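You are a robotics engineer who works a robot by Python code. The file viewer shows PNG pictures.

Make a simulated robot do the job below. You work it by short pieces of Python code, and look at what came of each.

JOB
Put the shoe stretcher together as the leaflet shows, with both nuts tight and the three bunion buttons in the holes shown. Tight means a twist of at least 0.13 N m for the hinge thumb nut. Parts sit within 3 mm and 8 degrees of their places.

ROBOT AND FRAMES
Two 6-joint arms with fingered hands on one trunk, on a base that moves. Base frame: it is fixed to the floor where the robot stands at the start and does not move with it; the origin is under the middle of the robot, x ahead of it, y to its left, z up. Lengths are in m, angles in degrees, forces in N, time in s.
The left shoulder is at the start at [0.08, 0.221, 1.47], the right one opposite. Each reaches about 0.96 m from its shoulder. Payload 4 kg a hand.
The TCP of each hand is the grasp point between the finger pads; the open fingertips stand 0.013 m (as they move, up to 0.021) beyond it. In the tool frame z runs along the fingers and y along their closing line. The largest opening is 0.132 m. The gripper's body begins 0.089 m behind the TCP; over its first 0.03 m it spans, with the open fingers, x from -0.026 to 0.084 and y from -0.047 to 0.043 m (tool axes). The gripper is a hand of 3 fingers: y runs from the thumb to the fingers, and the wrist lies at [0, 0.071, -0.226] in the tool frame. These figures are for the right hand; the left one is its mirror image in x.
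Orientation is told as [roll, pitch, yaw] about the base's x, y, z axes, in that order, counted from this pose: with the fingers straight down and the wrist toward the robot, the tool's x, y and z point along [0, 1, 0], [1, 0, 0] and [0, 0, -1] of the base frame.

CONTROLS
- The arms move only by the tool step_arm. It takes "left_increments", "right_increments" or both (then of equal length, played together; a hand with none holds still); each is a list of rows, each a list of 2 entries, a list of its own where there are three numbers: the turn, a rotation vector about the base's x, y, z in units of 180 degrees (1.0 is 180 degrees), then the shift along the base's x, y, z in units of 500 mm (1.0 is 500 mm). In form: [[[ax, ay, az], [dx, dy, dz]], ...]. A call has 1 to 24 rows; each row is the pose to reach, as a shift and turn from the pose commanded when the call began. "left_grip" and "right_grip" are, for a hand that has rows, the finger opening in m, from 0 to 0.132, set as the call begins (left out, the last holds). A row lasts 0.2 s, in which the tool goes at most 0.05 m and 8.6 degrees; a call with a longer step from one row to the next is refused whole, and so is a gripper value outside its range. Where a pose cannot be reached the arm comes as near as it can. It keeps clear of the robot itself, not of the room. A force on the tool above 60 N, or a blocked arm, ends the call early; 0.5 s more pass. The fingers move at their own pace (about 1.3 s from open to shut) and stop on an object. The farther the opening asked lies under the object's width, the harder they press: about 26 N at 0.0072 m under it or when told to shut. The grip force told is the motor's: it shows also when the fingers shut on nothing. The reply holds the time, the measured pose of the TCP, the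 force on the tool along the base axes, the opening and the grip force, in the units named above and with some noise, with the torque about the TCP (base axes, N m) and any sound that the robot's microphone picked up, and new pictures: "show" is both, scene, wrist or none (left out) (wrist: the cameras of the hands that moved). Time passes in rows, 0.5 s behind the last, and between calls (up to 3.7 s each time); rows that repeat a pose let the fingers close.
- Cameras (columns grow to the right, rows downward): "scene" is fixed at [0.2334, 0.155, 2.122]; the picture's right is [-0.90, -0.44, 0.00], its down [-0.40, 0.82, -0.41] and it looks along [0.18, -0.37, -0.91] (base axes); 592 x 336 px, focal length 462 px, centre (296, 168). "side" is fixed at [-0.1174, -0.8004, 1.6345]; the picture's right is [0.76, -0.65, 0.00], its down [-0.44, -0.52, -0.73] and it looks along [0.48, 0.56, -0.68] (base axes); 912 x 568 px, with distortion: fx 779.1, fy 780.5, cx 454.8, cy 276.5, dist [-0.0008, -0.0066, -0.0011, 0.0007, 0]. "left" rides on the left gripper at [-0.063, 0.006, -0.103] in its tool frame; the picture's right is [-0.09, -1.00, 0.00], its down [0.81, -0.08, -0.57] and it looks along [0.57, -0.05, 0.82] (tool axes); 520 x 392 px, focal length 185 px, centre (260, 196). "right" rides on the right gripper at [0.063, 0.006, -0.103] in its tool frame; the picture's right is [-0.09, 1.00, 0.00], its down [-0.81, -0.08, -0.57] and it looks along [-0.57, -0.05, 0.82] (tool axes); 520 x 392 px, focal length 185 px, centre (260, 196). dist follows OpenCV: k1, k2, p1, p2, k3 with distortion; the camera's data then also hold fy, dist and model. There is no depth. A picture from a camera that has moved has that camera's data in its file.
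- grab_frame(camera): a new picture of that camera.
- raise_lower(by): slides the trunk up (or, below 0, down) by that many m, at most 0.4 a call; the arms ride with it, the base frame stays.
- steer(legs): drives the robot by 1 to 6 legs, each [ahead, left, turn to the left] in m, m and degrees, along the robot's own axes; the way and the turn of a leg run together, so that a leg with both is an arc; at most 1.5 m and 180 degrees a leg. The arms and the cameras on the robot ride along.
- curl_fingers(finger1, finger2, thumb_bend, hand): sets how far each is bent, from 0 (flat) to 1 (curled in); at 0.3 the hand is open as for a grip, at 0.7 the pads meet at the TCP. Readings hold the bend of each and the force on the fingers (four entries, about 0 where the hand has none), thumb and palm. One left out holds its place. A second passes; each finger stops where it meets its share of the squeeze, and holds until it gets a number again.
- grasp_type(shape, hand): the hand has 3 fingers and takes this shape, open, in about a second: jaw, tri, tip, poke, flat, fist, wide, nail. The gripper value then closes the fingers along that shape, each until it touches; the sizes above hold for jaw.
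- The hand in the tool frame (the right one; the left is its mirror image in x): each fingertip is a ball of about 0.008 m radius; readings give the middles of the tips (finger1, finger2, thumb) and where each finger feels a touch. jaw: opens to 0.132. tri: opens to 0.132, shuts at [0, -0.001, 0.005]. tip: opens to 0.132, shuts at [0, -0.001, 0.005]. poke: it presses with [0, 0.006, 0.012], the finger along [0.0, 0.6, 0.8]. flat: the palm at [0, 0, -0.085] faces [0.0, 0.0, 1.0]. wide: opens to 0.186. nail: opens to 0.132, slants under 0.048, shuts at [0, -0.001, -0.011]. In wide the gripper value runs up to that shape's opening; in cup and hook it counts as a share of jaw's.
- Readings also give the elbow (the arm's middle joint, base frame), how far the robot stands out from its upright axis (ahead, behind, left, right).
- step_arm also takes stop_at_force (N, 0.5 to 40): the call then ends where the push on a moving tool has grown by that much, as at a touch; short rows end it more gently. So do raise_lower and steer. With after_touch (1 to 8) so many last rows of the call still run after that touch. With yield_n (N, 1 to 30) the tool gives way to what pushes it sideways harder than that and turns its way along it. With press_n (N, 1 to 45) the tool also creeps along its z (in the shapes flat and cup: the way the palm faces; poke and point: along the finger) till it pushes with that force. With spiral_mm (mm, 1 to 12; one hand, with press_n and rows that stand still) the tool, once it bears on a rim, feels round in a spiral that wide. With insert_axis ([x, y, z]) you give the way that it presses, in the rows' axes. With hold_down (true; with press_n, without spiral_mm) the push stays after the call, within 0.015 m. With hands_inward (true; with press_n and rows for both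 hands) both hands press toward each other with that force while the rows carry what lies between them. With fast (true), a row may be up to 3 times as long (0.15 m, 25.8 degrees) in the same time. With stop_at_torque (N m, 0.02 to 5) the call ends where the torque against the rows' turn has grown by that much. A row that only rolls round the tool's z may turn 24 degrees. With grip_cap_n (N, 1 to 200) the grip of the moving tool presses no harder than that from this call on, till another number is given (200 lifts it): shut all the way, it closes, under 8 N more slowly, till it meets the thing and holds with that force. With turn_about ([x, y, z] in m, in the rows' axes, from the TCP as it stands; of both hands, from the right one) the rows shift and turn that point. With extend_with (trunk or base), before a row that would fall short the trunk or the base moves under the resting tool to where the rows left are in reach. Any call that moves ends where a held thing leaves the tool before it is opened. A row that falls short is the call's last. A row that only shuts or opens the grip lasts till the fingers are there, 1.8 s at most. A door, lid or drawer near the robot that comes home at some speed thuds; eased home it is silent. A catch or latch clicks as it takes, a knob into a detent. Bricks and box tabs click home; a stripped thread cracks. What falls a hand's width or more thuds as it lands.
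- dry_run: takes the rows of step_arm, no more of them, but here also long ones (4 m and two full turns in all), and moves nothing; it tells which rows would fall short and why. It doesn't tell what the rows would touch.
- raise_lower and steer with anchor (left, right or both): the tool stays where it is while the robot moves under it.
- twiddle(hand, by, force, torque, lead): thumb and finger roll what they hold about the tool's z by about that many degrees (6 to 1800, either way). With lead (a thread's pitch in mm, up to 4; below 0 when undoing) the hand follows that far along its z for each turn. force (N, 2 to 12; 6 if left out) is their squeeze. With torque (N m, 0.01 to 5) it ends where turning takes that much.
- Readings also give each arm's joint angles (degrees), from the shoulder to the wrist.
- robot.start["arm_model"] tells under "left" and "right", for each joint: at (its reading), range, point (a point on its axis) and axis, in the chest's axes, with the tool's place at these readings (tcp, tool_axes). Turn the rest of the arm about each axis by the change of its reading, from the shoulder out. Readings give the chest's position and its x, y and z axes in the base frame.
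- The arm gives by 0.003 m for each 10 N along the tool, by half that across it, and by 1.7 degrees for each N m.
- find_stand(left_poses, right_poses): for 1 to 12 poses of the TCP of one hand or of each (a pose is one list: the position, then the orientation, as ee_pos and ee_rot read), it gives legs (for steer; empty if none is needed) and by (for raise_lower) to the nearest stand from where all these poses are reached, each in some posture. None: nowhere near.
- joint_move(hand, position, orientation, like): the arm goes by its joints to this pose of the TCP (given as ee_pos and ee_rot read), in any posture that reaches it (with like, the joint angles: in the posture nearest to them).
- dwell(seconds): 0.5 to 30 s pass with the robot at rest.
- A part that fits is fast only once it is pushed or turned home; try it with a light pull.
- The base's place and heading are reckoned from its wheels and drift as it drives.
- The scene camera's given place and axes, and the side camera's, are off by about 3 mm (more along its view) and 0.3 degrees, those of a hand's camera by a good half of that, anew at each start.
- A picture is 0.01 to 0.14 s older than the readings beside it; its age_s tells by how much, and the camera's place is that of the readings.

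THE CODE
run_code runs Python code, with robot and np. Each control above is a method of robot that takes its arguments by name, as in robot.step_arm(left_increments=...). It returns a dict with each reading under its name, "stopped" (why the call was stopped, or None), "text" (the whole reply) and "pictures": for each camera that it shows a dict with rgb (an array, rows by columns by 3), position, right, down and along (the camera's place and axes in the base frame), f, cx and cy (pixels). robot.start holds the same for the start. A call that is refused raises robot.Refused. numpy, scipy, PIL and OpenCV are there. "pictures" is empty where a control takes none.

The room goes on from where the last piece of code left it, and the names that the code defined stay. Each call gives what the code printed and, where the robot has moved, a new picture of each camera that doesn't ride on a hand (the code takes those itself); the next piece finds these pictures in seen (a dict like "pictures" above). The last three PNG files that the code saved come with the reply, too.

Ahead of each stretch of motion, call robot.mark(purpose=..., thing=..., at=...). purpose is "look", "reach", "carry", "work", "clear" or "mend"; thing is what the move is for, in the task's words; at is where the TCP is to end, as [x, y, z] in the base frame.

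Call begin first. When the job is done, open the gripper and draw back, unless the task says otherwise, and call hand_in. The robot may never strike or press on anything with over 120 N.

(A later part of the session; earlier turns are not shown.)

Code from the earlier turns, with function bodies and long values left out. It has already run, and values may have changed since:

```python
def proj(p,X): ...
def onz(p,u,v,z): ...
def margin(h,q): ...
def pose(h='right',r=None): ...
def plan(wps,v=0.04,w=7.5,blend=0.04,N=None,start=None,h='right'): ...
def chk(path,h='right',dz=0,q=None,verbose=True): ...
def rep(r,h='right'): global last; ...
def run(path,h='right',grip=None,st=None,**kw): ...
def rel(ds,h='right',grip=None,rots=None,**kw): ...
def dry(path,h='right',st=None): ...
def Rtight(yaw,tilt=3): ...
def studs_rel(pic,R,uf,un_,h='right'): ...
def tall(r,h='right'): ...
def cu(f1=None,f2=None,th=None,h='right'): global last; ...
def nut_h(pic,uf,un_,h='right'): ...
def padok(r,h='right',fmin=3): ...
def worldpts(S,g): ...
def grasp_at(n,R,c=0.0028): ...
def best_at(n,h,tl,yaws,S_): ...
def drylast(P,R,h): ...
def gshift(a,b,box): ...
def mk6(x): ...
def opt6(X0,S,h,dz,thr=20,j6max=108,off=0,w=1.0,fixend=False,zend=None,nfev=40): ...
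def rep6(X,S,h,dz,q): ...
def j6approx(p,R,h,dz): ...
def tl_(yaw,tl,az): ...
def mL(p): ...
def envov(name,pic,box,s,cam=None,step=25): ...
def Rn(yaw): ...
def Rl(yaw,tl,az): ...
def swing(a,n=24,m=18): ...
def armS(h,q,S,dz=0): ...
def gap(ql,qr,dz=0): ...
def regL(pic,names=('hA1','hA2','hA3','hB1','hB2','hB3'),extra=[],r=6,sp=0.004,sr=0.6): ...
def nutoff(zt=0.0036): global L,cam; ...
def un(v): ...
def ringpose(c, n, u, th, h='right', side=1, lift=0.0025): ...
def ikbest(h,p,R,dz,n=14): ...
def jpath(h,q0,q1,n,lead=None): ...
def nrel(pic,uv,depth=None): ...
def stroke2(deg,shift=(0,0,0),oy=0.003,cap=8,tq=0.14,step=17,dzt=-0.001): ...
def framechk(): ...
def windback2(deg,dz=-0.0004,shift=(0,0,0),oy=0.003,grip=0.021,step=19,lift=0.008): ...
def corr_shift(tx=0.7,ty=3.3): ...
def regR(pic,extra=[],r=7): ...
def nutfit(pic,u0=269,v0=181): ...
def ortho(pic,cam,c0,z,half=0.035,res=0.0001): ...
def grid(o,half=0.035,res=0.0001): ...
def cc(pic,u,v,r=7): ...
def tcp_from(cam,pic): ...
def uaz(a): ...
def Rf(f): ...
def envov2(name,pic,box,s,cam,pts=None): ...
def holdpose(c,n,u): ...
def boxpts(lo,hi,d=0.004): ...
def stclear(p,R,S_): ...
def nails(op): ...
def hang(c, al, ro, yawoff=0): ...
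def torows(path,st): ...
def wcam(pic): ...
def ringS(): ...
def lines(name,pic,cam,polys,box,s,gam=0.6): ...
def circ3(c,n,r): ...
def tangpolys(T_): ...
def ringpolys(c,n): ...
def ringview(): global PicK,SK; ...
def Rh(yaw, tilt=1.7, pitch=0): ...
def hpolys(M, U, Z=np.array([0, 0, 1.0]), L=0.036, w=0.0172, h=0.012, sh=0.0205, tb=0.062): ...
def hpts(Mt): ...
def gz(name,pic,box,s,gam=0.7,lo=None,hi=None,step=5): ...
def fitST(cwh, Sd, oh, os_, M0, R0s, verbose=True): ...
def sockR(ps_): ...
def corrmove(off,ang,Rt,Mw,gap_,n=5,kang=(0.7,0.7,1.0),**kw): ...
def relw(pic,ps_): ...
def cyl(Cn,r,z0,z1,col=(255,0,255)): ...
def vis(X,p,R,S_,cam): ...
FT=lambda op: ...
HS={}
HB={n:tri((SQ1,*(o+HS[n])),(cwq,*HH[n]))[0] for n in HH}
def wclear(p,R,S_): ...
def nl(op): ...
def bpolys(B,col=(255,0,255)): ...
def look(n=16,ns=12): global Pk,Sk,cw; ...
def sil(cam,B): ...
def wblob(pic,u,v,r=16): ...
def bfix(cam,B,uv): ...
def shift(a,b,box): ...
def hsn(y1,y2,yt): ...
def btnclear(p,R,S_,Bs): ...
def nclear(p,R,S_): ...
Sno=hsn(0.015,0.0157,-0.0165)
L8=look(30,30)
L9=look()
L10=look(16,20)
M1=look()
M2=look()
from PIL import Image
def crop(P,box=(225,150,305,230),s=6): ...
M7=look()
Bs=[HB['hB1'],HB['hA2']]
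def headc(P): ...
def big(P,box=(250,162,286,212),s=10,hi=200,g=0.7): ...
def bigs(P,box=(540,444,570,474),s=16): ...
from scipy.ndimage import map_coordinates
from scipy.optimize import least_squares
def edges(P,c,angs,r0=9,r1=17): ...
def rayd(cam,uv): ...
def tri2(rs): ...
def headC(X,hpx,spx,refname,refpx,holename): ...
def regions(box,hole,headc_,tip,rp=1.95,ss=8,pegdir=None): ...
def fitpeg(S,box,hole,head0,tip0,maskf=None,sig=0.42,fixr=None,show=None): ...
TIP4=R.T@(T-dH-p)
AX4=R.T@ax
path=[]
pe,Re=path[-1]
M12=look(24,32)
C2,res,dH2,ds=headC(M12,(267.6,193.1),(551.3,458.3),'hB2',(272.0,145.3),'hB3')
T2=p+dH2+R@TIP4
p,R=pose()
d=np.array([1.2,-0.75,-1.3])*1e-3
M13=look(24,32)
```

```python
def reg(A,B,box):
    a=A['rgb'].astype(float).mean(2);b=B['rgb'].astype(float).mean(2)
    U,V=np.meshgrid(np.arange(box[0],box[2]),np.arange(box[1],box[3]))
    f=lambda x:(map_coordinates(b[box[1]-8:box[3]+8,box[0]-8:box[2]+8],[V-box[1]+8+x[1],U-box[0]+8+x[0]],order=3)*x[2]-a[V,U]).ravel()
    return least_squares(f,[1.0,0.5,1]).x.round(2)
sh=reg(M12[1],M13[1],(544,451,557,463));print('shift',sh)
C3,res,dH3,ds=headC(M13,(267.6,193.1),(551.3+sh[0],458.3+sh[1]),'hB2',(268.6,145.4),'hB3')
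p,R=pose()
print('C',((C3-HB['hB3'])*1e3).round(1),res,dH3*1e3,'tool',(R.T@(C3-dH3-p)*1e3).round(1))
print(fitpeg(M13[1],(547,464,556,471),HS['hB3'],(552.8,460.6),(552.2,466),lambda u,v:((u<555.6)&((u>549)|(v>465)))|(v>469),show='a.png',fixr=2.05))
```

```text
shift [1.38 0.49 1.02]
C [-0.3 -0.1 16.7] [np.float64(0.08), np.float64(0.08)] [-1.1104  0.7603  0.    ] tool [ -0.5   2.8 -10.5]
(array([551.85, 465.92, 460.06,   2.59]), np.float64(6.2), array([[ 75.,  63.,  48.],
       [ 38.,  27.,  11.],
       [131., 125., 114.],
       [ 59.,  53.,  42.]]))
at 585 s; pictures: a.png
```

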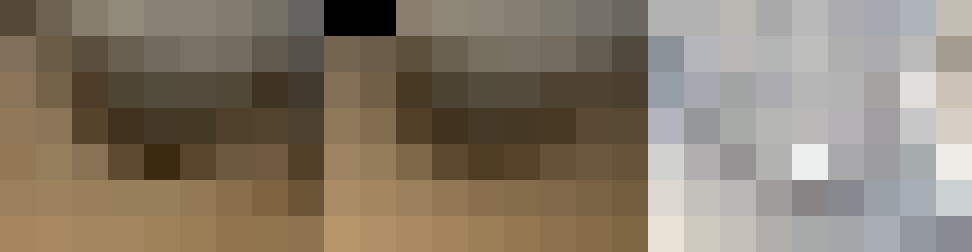

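```python
p,R=pose()
robot.mark(purpose='carry',thing='bunion button',at=(p+[0,0,-0.005]).round(4).tolist())
zs=[0.5,1.0,1.5,2.0,2.6,3.3,4.1,5.0]
rel([[-0.00015*min(1,z),0.0002*min(1,z),-z*1e-3] for z in zs],stop_at_force=2.2)
M14=look(24,24)
Image.fromarray(np.hstack([crop(M13[0]),crop(M14[0])])).save('a.png')
gz('c.png',M14[1],(538,448,566,476),28,gam=0.8,step=2)
print(pose(),(pose()[0]-p)*1e3, reg(M13[1],M14[1],(545,451,558,463)))
```

```text
t 587.0 stopped None
  ee_pos [0.3111, -0.4724, 0.8362];  ee_rot [6.4, 9.9, -21.6];  force [0.4, -0.1, -0.4];  moment [0.02, 0.02, -0.04];  gripper_width 0.002;  grasp_force 3.2;  finger forces [0.7, 1.6, 0.1, 0.1, 1.4, 0.0];  fingertips [[0.0119, 0.0074, -0.0113], [-0.0117, 0.0091, -0.0113], [-0.0007, -0.0086, -0.0141]];  joint angles [44.4, 21.9, 0.0, 37.3, -13.2, -107.8, -23.1]; chest [0.0036, -0.0001, 1.5874]
  | right_touch: [[0.0055, 0.0066, -0.0084], [-0.0069, 0.0043, -0.0065], [-0.0007, -0.0041, -0.011]]
  | right joints allow a turn about the tool's z of: [200.0, -140.0]
(array([ 0.3111, -0.4724,  0.8362]), array([[ 0.3836,  0.9159, -0.1178],
       [ 0.9169, -0.3626,  0.1665],
       [ 0.1098, -0.1719, -0.979 ]])) [-0.8  1.3 -3.6] [-0.19  2.12  1.07]
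at 587 s; pictures: scene, side, a.png, c.png
```

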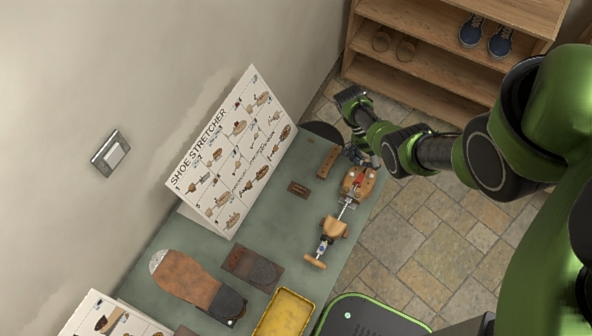

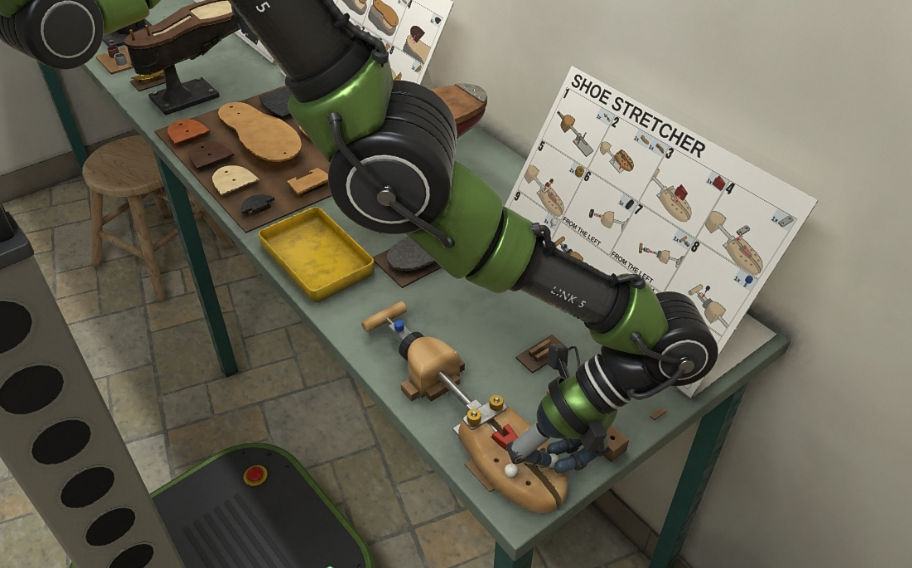

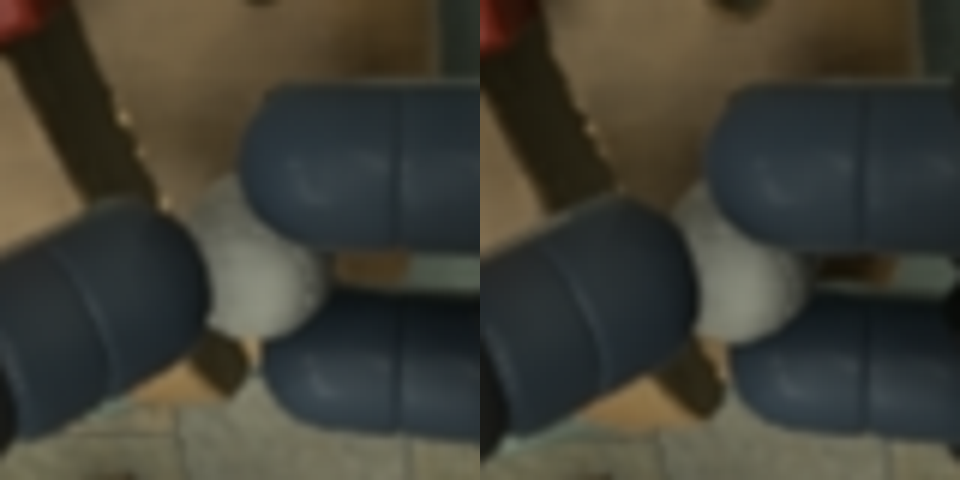

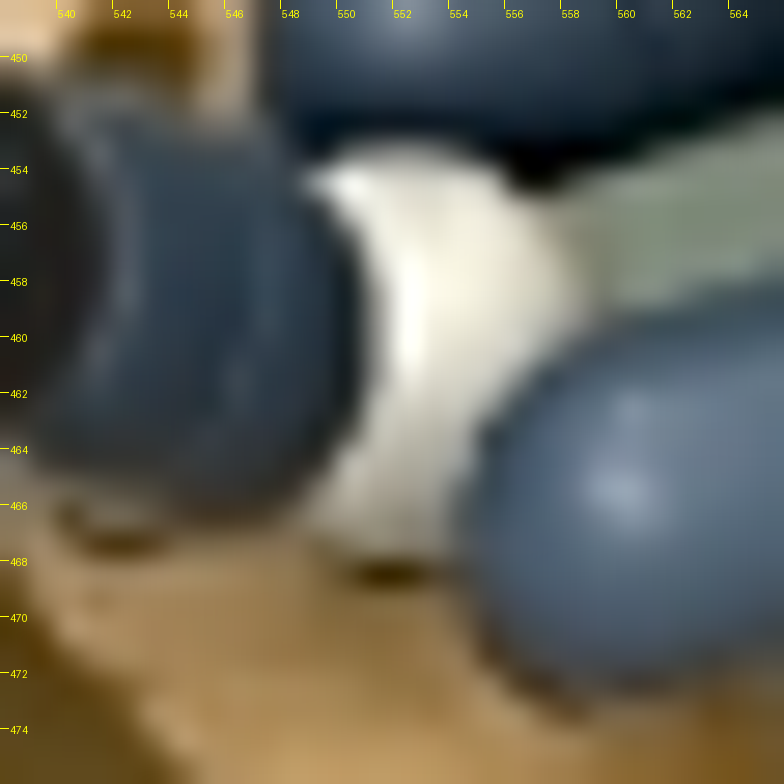

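```python
p,R=pose()
robot.mark(purpose='work',thing='bunion button',at=(p+[0,0,-0.007]).round(4).tolist())
zs=[0.7,1.5,2.4,3.3,4.2,5.0,5.8,6.5,7.2]
rel([[0,0,-z*1e-3] for z in zs],stop_at_force=2.2)
M15=look(24,24)
Image.fromarray(np.hstack([crop(M14[0]),crop(M15[0])])).save('a.png')
gz('c.png',M15[1],(538,448,566,476),28,gam=0.8,step=2)
print(pose(),(pose()[0]-p)*1e3, reg(M14[1],M15[1],(545,453,558,465)))
```

```text
t 589.8 stopped stopped in row 9 (right hand): the force on the tool changed by as much as was asked; the commanded pose now lies on the row's line, as far along as the tool got
  ee_pos [0.3104, -0.4735, 0.8307];  ee_rot [6.4, 9.9, -21.6];  force [0.9, 1.6, 0.9];  moment [-0.02, -0.05, -0.03];  gripper_width 0.0009;  grasp_force 4.2;  finger forces [2.5, 3.6, 0.1, 0.0, 2.7, 0.1];  fingertips [[0.012, 0.0063, -0.0111], [-0.012, 0.0085, -0.0101], [-0.0007, -0.0086, -0.0141]];  joint angles [44.4, 23.3, 0.0, 33.8, -13.1, -105.7, -22.7]; chest [0.0028, 0.0001, 1.5867]
  | right_touch: [[0.0074, 0.0042, -0.007], [-0.0072, 0.0056, -0.0078], [-0.0006, -0.0035, -0.0106]]
  | right joints allow a turn about the tool's z of: [200.0, -150.0]
  | stopped in row 9 (right hand): the force on the tool changed by as much as was asked; the commanded pose now lies on the row's line, as far along as the tool got
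(array([ 0.3104, -0.4735,  0.8307]), array([[ 0.3836,  0.9159, -0.1178],
       [ 0.9169, -0.3626,  0.1665],
       [ 0.1098, -0.1719, -0.979 ]])) [-0.7 -1.1 -5.5] [0.18 3.31 1.1 ]
at 590 s; pictures: scene, side, a.png, c.png
```

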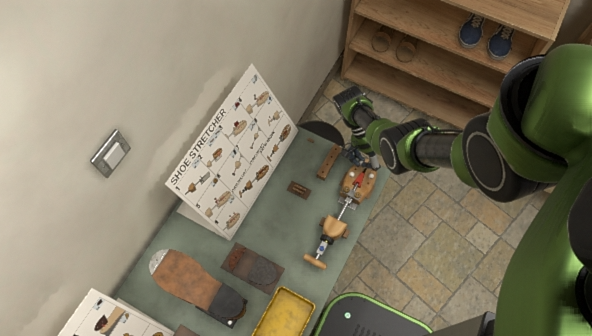

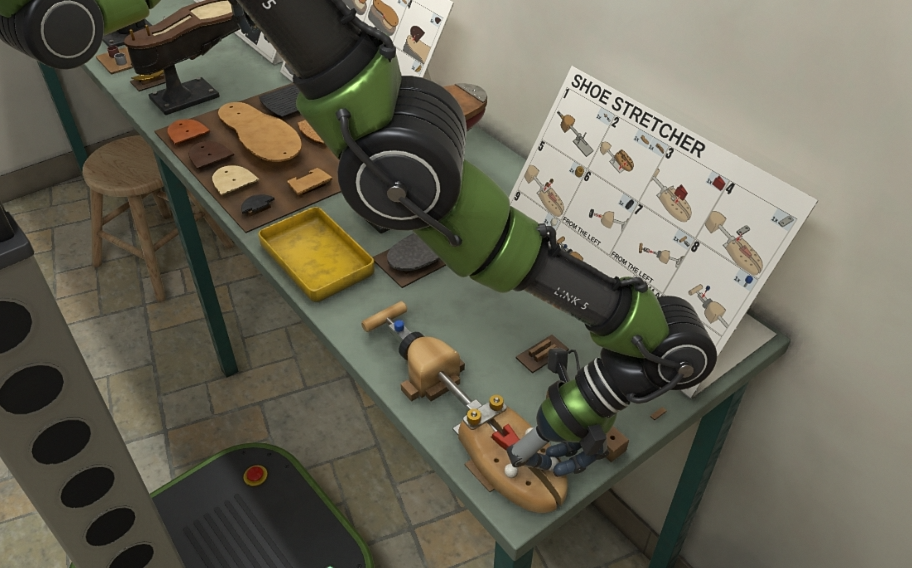

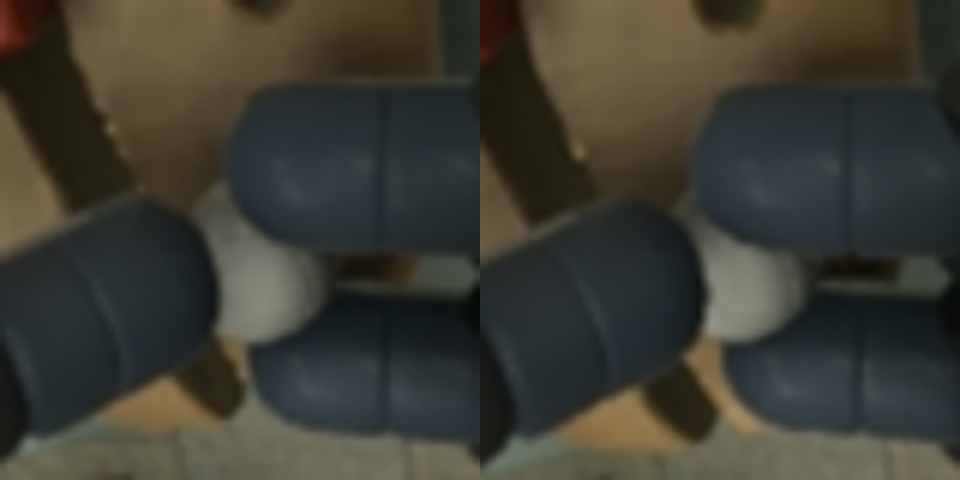

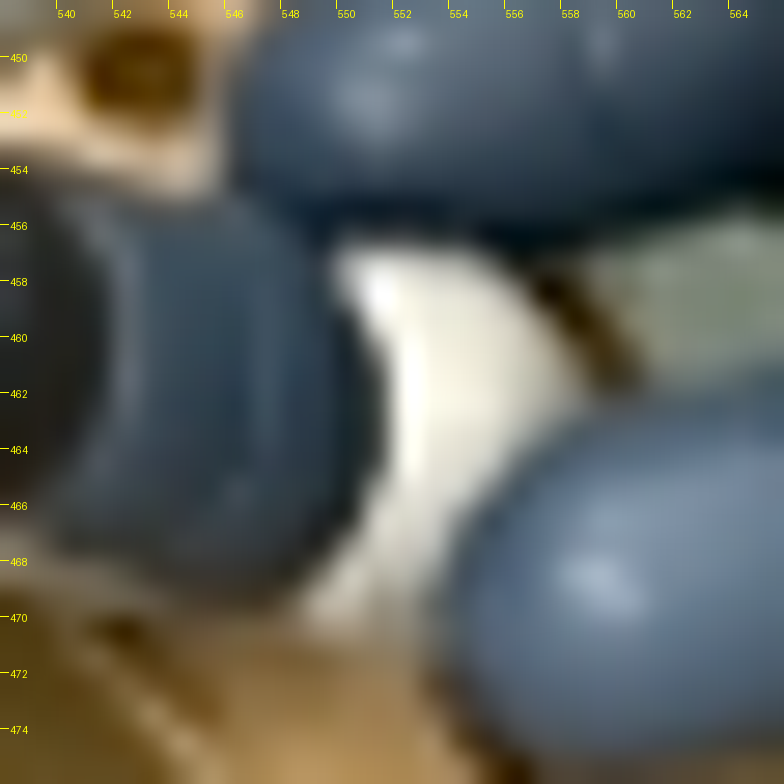

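```python
p,R=pose()
Rup=Rtight(5,2)
pup=np.array([0.312,-0.474,0.885])
first=[(p+[0,0,z*1e-3],R) for z in (0.3,0.6,1.2,4,9,15)]
rest=plan([(pup,Rup)],v=0.012,w=6,start=first[-1])
path=first+rest
qs=chk(path,'right',0,None,verbose=False);print([round(margin('right',q)) for q in qs])
B3=Bs+[HB['hB3']]
print([(round(wclear(a,b,Sno)),round(btnclear(a,b,Sno,Bs)),round(btnclear(a,b,Sno,B3),1)) for a,b in path])
print(dry(path))
```

```text
[10, 10, 9, 8, 7, 5, 4, 3, 4, 5, 7, 8, 9]
[(15, 11, np.float64(0.5)), (15, 11, np.float64(0.5)), (15, 12, np.float64(0.7)), (16, 14, np.float64(-0.1)), (18, 17, np.float64(0.3)), (19, 22, np.float64(3.8)), (21, 24, np.float64(6.8)), (26, 29, np.float64(13.6)), (32, 33, np.float64(20.8)), (38, 38, np.float64(28.3)), (44, 44, np.float64(35.8)), (47, 48, np.float64(40.8)), (49, 50, np.float64(43.4))]
every row is in reach
at 590 s; pictures: scene, side
```

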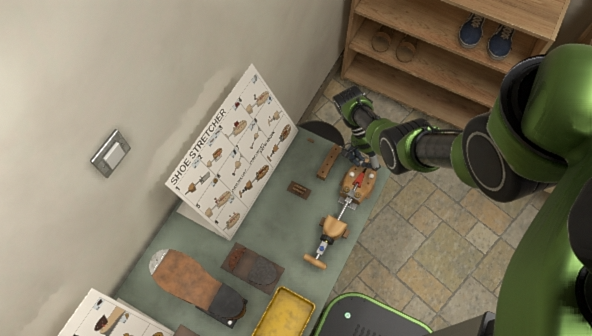

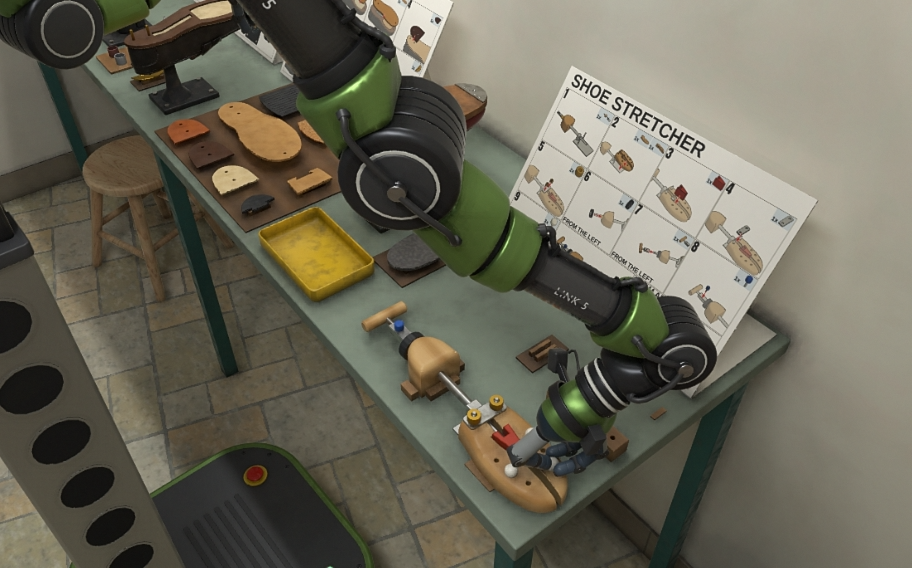

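```python
robot.mark(purpose='clear',thing='bunion button',at=pup.round(4).tolist())
run(path,grip=0.017)
M16=look(24,32)
gz('a.png',M16[0],(150,60,390,260),4,gam=0.8,step=20)
gz('c.png',M16[1],(490,415,580,495),10,gam=0.8)
print(pose())
```

```text
t 593.8 stopped None
  ee_pos [0.3137, -0.4737, 0.8834];  ee_rot [0.0, -1.5, 4.9];  force [0.0, -0.4, -0.8];  moment [-0.04, -0.01, -0.01];  gripper_width 0.0172;  grasp_force 0.0;  finger forces [0.0, 0.0, 0.1, 0.0, 0.0, 0.1];  fingertips [[0.0124, 0.0172, -0.011], [-0.0118, 0.0159, -0.0108], [-0.0001, -0.0185, -0.0114]];  joint angles [39.8, 2.7, 0.0, 76.4, -27.1, -106.5, -46.1]; chest [0.0024, 0.0002, 1.5867]
  | right joints allow a turn about the tool's z of: [30.0, -120.0]
(array([ 0.3137, -0.4737,  0.8834]), array([[-0.0854,  0.996 ,  0.0261],
       [ 0.9963,  0.0854,  0.0022],
       [ 0.    ,  0.0262, -0.9997]]))
at 594 s; pictures: scene, side, a.png, c.png
```

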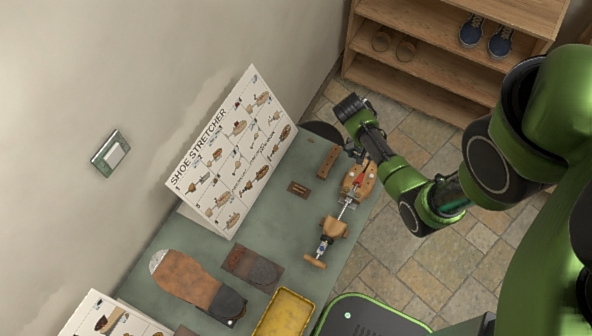

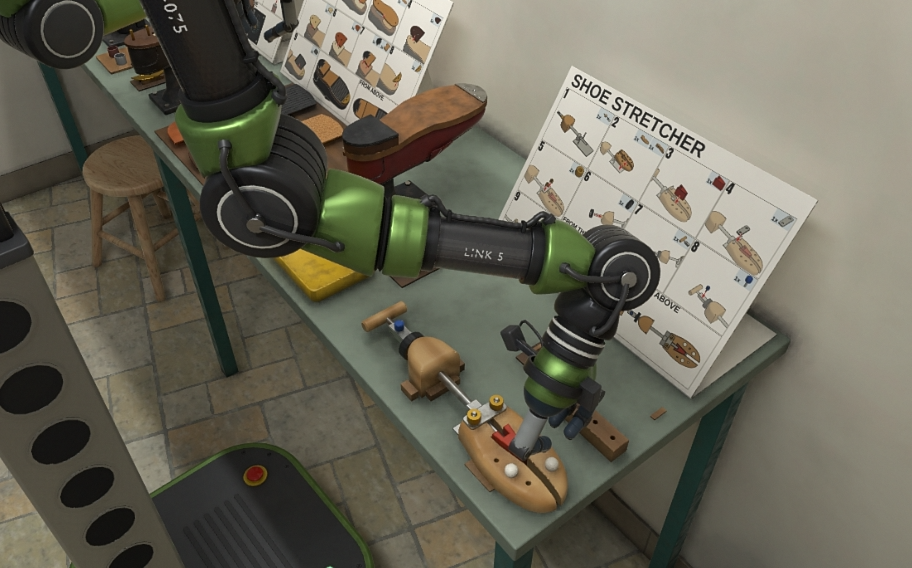

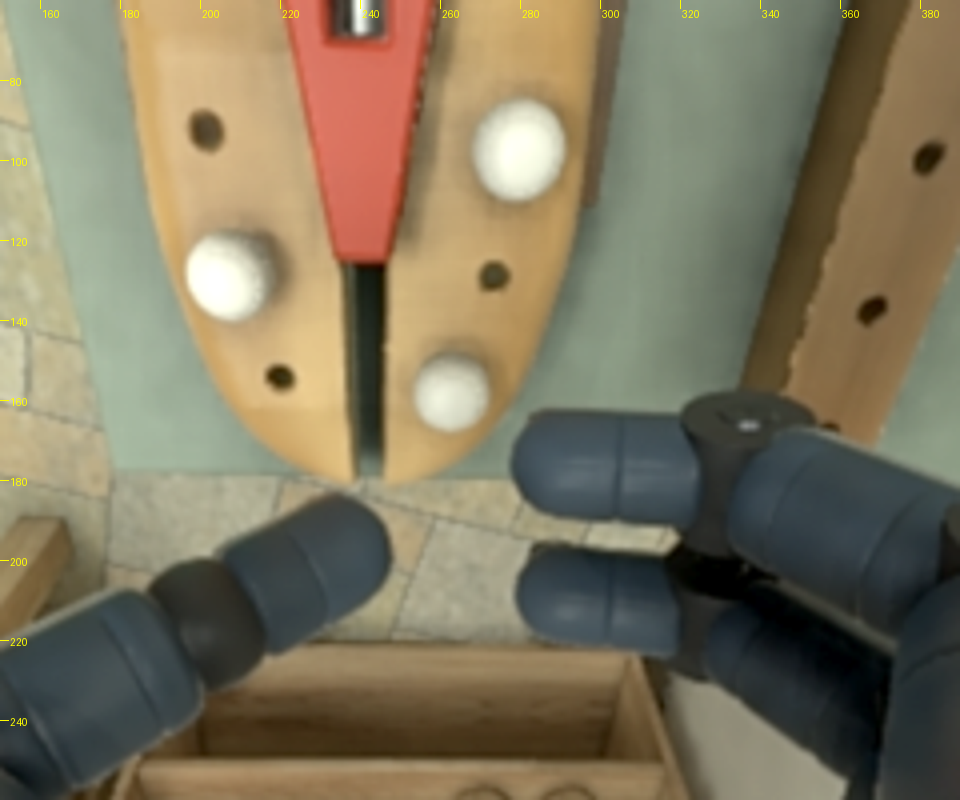

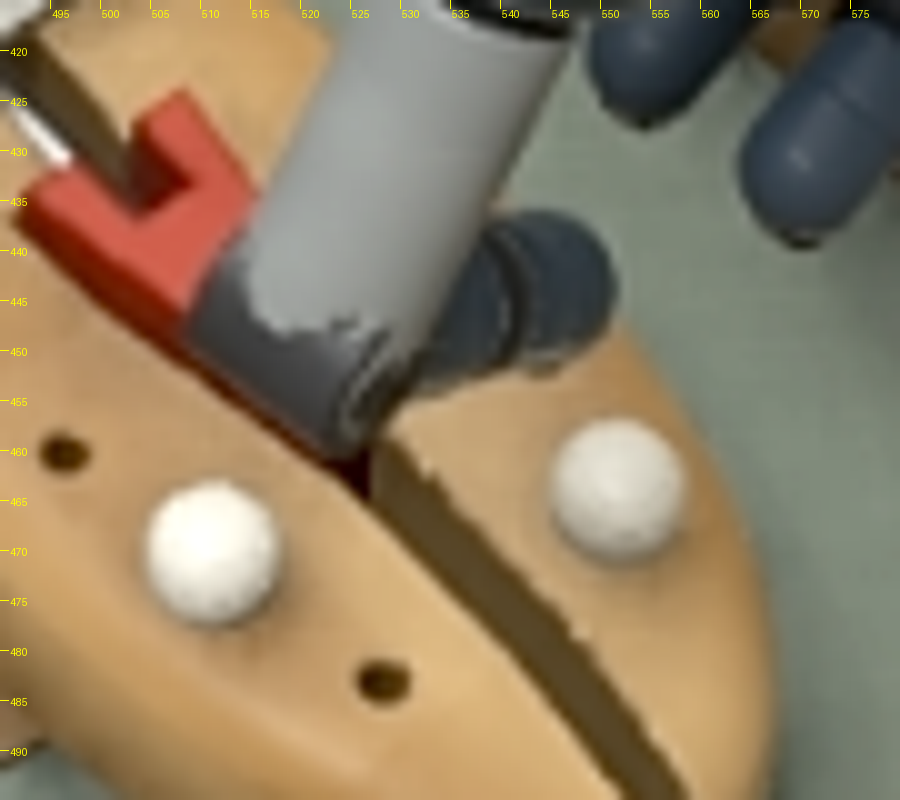

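```python
def silfit(S,c0,r=6.8,angs=range(0,360,15)):
    E=edges(S,c0,list(angs),r0=r-2.6,r1=r+2.8)
    f=lambda x:np.hypot((E[:,0]-x[0])/x[2],(E[:,1]-x[1])/x[3])-1
    x=least_squares(f,[c0[0],c0[1],r,r*1.08],loss='soft_l1',f_scale=0.02).x
    return x.round(2)
def holefit(S,c0,w=4):
    a=S['rgb'].astype(float)[...,0];u0,v0=int(c0[0]),int(c0[1]);sub=a[v0-w:v0+w+1,u0-w:u0+w+1]
    bg=np.median(np.r_[sub[0],sub[-1],sub[:,0],sub[:,-1]]);wt=np.clip((bg*0.85-sub)/(bg*0.5),0,1)
    U,V=np.meshgrid(np.arange(u0-w,u0+w+1)+.5,np.arange(v0-w,v0+w+1)+.5)
    return np.array([(U*wt).sum(),(V*wt).sum()])/wt.sum()
S=M16[1]
for n,c0 in (('hA2',(511.3,470.2)),('hB3',(551.7,464))):
    x=silfit(S,c0);print(n,x,(x[:2]-HS[n]).round(2))
x=silfit(M7[1],(531.5,434));print('hB1',x,(x[:2]-HS['hB1']).round(2))
for n in ('hA1','hA3'): print(n,holefit(S,HS[n]).round(2),np.round(HS[n],2))
print('hB3 before',holefit(M7[1],HS['hB3']).round(2))
ims=[]
for X in (L8,L9,L10,M16):
    ims.append(np.array(Image.fromarray(X[1]['rgb'][375:470,540:640]).resize((400,380),Image.BICUBIC)))
Image.fromarray(np.hstack(ims)).save('a.png')
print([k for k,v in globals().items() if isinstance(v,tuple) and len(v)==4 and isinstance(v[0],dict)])
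```

```text
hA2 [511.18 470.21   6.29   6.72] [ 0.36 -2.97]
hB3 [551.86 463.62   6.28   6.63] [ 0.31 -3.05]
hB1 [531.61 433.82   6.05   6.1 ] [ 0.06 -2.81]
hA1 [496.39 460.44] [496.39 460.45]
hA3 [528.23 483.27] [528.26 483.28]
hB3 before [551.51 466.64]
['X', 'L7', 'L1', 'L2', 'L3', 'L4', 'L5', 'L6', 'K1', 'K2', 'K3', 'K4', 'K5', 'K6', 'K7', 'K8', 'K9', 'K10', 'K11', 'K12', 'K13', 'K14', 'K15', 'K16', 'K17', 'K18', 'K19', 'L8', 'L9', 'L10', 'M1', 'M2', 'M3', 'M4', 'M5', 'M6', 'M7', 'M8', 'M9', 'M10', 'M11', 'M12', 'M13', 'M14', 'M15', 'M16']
at 594 s; pictures: a.png
```

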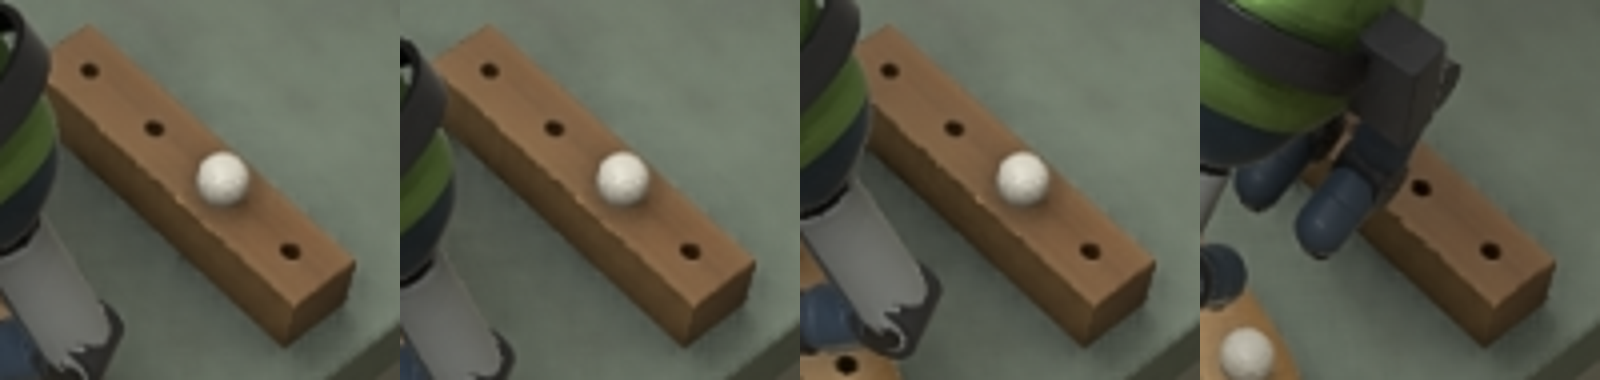

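```python
xb=silfit(L10[1],(595.6,419.8),r=6.5);hh=holefit(M16[1],(595.3,422))
print(xb,hh.round(2),(xb[:2]-hh).round(2))
Bh=onz(S,*hh,0.824)
for B in (Bh,HB['hB3'],HB['hA2'],HB['hB1']):
    print((proj(S,B+[0,0,0.001])-proj(S,B)).round(3))
# earlier pictures with more buttons in the holder
for nm in ('K1','K10','K19','L1'):
    X=globals()[nm]
    ims=np.array(Image.fromarray(X[1]['rgb'][375:470,540:640]).resize((400,380),Image.BICUBIC))
    globals()['im_'+nm]=ims
Image.fromarray(np.hstack([im_K1,im_K10,im_K19,im_L1])).save('a.png')
gz('b.png',M16[0],(240,75,305,180),9,gam=0.9)
```

```text
[595.72 419.55   6.16   6.29] [595.09 421.87] [ 0.63 -2.32]
[ 0.097 -0.476]
[ 0.072 -0.473]
[ 0.042 -0.472]
[ 0.055 -0.479]
at 594 s; pictures: a.png, b.png
```

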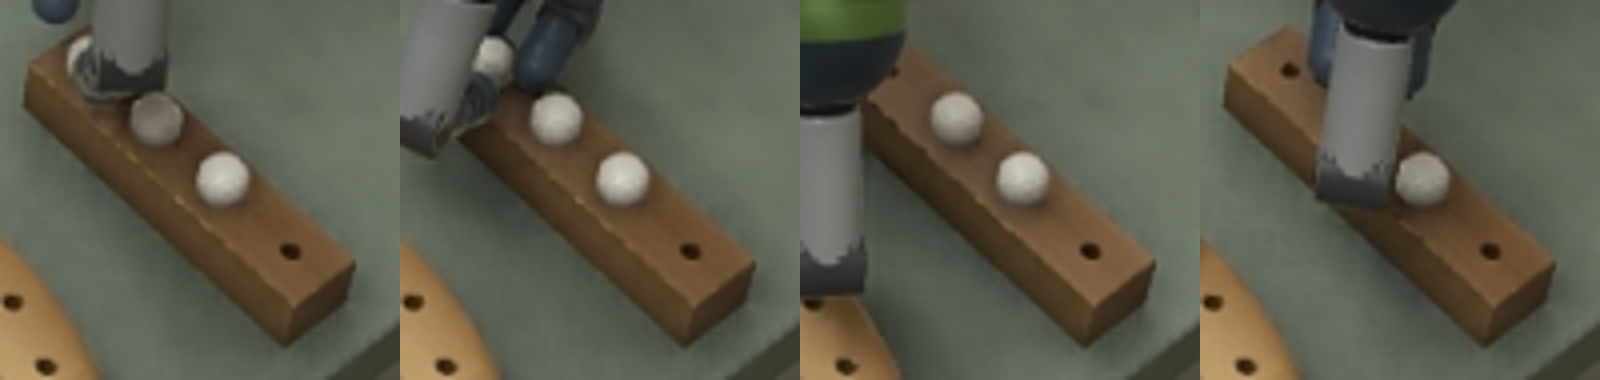

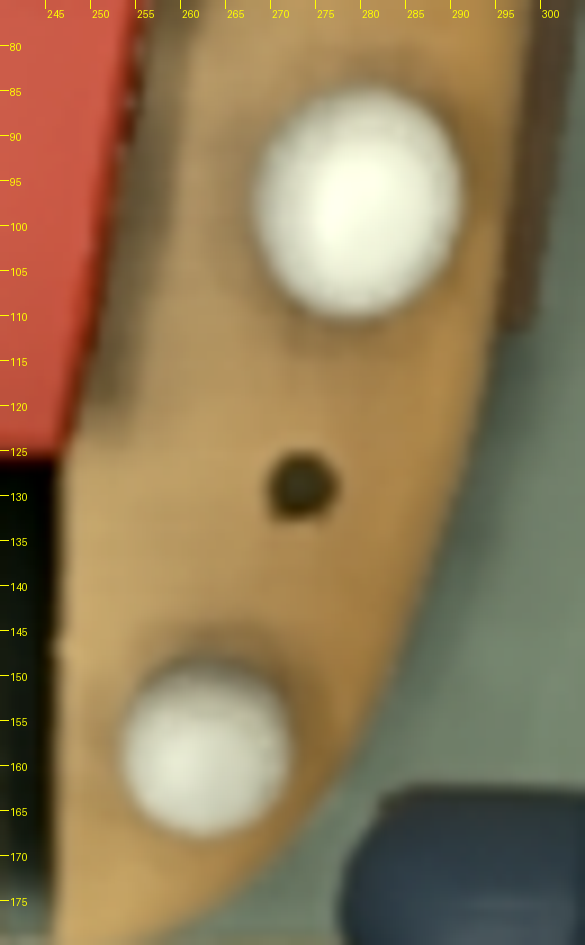

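```python
for nm,c0 in (('K19',(579,404.6)),('K10',(579,404.6)),('K19',(595.6,419.8)),('L8',(595.6,419.8))):
    xb=silfit(globals()[nm][1],c0,r=6.5);hh=holefit(L10[1] if c0[0]<590 else M16[1],(c0[0]-0.4,c0[1]+2.3));print(nm,xb,hh.round(2),(xb[:2]-hh).round(2))
P=M16[0];cam=M16[3]
hp={n:holefit(P,c,w=6) for n,c in (('hA1',(201.5,92.6)),('hA3',(220,154.3)),('hB2',(273.5,129)))}
print(hp)
sp={n:holefit(M7[1],HS[n]) for n in hp}
HT={}
for n in hp:
    HT[n],res=tri2([rayd(cam,hp[n]),rayd(M16[1],sp[n])]);print(n,HT[n].round(4),res)
bt={}
for n,c0,r,s in (('hB1',(279.8,97.5),12,(531.61,433.82)),('hA2',(207.2,129),11,(511.18,470.21)),('hB3',(262.8,158.2),9.6,(551.86,463.62))):
    x=silfit(P,c0,r=r);bt[n],res=tri2([rayd(cam,x[:2]),rayd(M16[1],s)]);print(n,x,bt[n].round(4),res,'above holes',round((bt[n][2]-np.mean([v[2] for v in HT.values()]))*1e3,1))
ims=[np.array(Image.fromarray((255*(X[0]['rgb'][60:260,170:370]/255.)**0.6).astype(np.uint8)).resize((600,600),Image.BICUBIC)) for X in (M1,M2)]
Image.fromarray(np.hstack(ims)).save('a.png')
```

```text
K19 [579.15 404.55   6.24   6.17] [578.6  407.22] [ 0.55 -2.67]
K10 [579.04 404.71   6.27   6.26] [578.6  407.22] [ 0.44 -2.51]
K19 [595.71 419.55   6.25   6.29] [595.09 421.87] [ 0.62 -2.32]
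L8 [595.69 419.57   6.19   6.3 ] [595.09 421.87] [ 0.6 -2.3]
{'hA1': array([201.5885,  92.7661]), 'hA3': array([220.0639, 154.3935]), 'hB2': array([273.5715, 129.278 ])}
hA1 [ 0.2707 -0.4262  0.8329] [np.float64(1.41), np.float64(1.41)]
hA3 [ 0.2779 -0.4732  0.833 ] [np.float64(1.17), np.float64(1.17)]
hB2 [ 0.3233 -0.4527  0.8337] [np.float64(1.06), np.float64(1.06)]
hB1 [279.85  97.59  11.27  12.17] [ 0.3262 -0.4292  0.8406] [np.float64(1.16), np.float64(1.16)] above holes 7.4
hA2 [206.57 129.65   9.71  10.24] [ 0.2716 -0.4504  0.8396] [np.float64(1.23), np.float64(1.23)] above holes 6.4
hB3 [263.   158.62   9.15   9.05] [ 0.3147 -0.4749  0.8399] [np.float64(1.02), np.float64(1.02)] above holes 6.7
at 594 s; pictures: a.png
```

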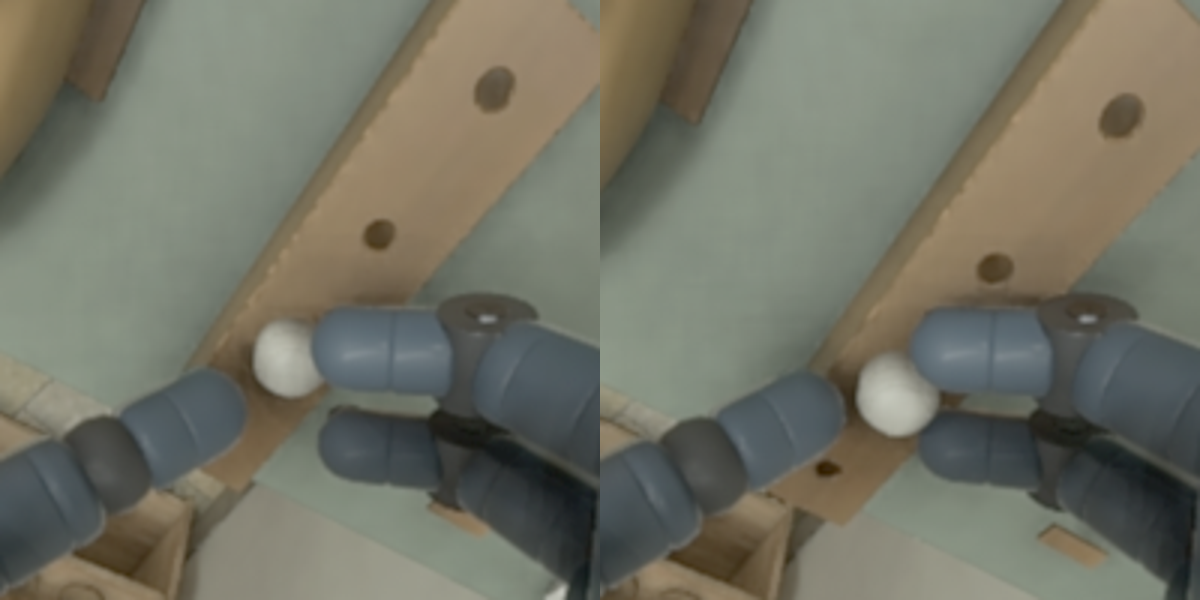

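```python
P2=M2[0];c2=M2[3]
hs_={'h1':((343.7,98.7),(562.3,392.5)),'h2':((301.7,149.3),(578.6,407.2)),'h4':((246,216),(612.6,437.8))}
zz=[]
for n,(a,b) in hs_.items():
    X,res=tri2([rayd(c2,holefit(P2,a,w=9 if n!='h4' else 6)),rayd(L10[1],holefit(L10[1],b))]);zz.append(X[2]);print(n,X.round(4),res)
x=silfit(P2,(268.5,191.5),r=13.3,angs=list(range(60,286,12))+[0,8,16]);print(x)
X,res=tri2([rayd(c2,x[:2]),rayd(L10[1],(595.7,419.55))]);print(X.round(4),res,(X[2]-np.mean(zz[1:]))*1e3)
gz('a.png',M16[1],(350,290,520,440),6,gam=0.8,step=10)
gz('b.png',M16[0],(130,0,400,200),4,gam=0.8,step=20)
```

```text
h1 [ 0.4086 -0.4037  0.8294] [np.float64(0.81), np.float64(0.81)]
h2 [ 0.4078 -0.4333  0.8291] [np.float64(1.07), np.float64(1.07)]
h4 [ 0.4056 -0.4923  0.8269] [np.float64(0.43), np.float64(0.43)]
[269.45 191.42  13.7   13.68]
[ 0.4064 -0.4623  0.8331] [np.float64(0.27), np.float64(0.27)] 5.111788644686088
at 594 s; pictures: a.png, b.png
```

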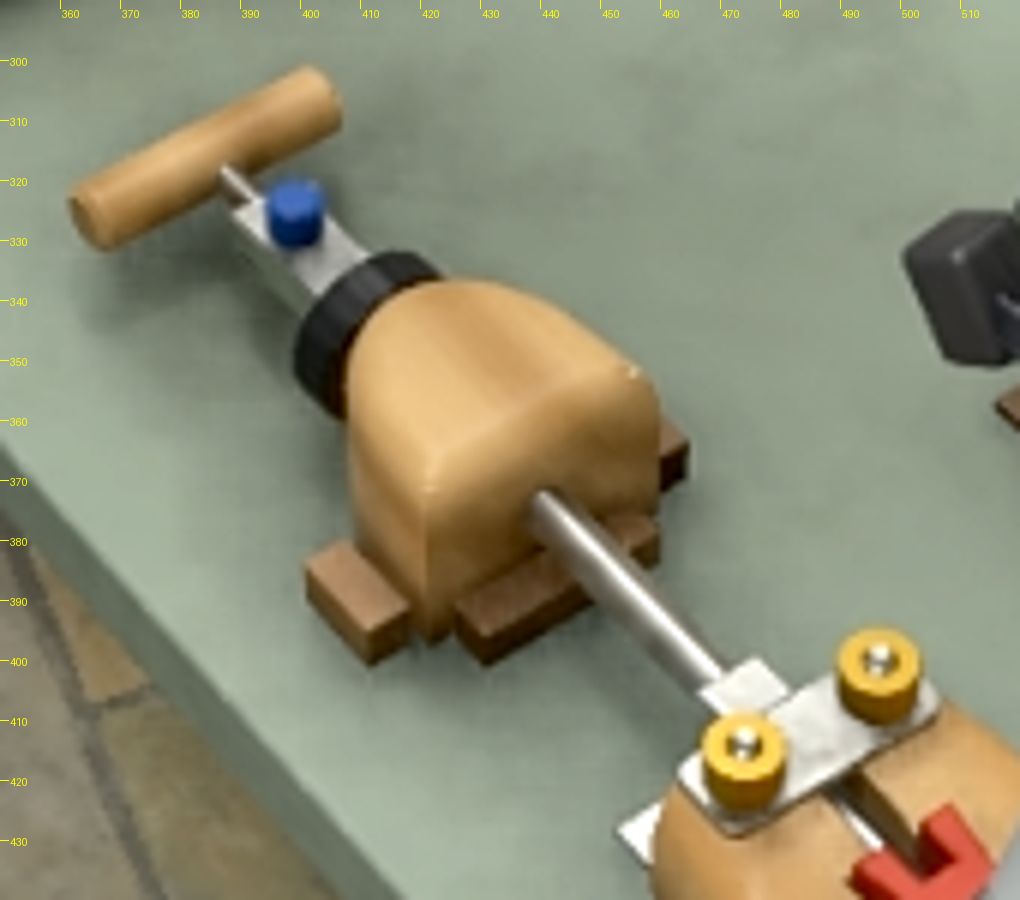

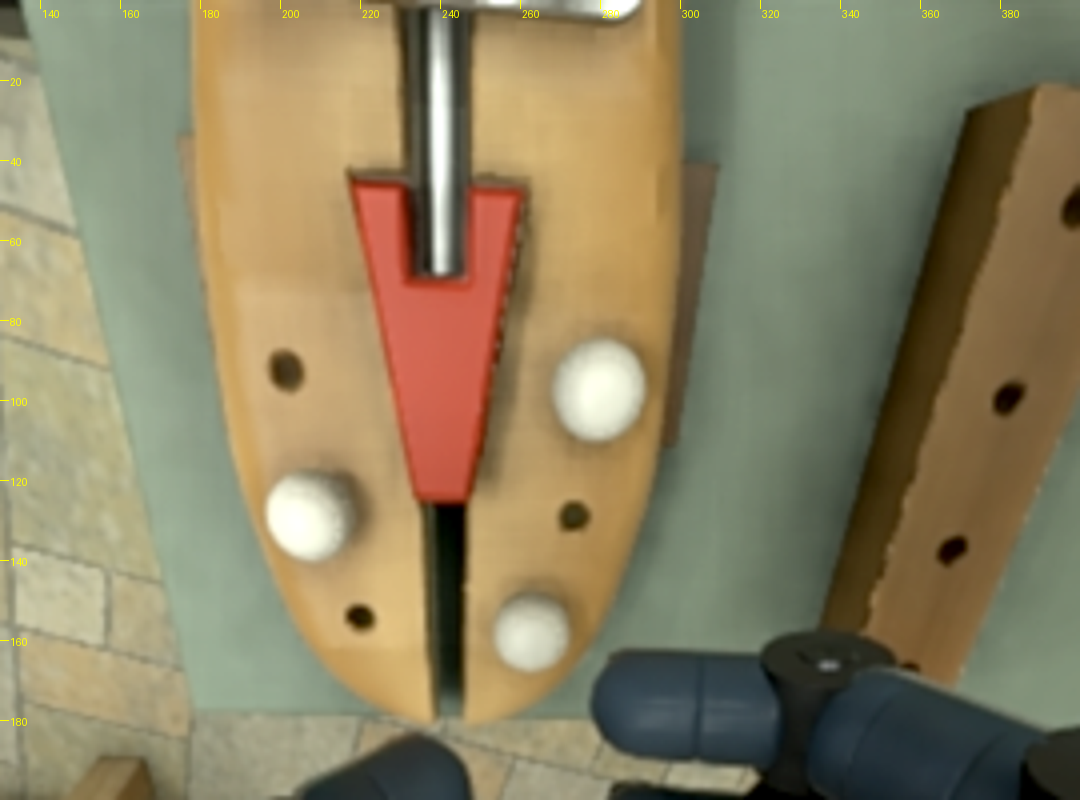

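```python
robot.mark(purpose='reach',thing='bunion button',at=[0.3145,-0.4755,0.860])
r=rep(robot.grasp_type(shape='poke',hand='right'),'right')
M17=look(16,24)
gz('a.png',M17[0],(150,60,390,260),4,gam=0.8,step=20)
gz('c.png',M17[1],(490,395,600,495),8,gam=0.8)
print(pose())
```

```text
t 595.4 stopped None
  ee_pos [0.3136, -0.4733, 0.8836];  ee_rot [-0.1, -1.5, 4.9];  force [0.0, -1.0, -0.6];  moment [0.0, -0.01, -0.06];  gripper_width 0.0;  grasp_force 0.2;  finger forces [0.0, 0.1, 0.1, 0.1, 0.1, 0.0];  fingertips [[0.0123, 0.011, -0.0204], [-0.0112, 0.0105, -0.0211], [-0.0002, 0.0254, -0.0111]];  joint angles [39.8, 2.7, 0.0, 76.4, -27.1, -106.6, -46.1]; chest [0.0022, -0.0005, 1.5873]
(array([ 0.3136, -0.4733,  0.8836]), array([[-0.0854,  0.996 ,  0.0262],
       [ 0.9963,  0.0854,  0.0005],
       [-0.0017,  0.0262, -0.9997]]))
at 595 s; pictures: scene, side, a.png, c.png
```

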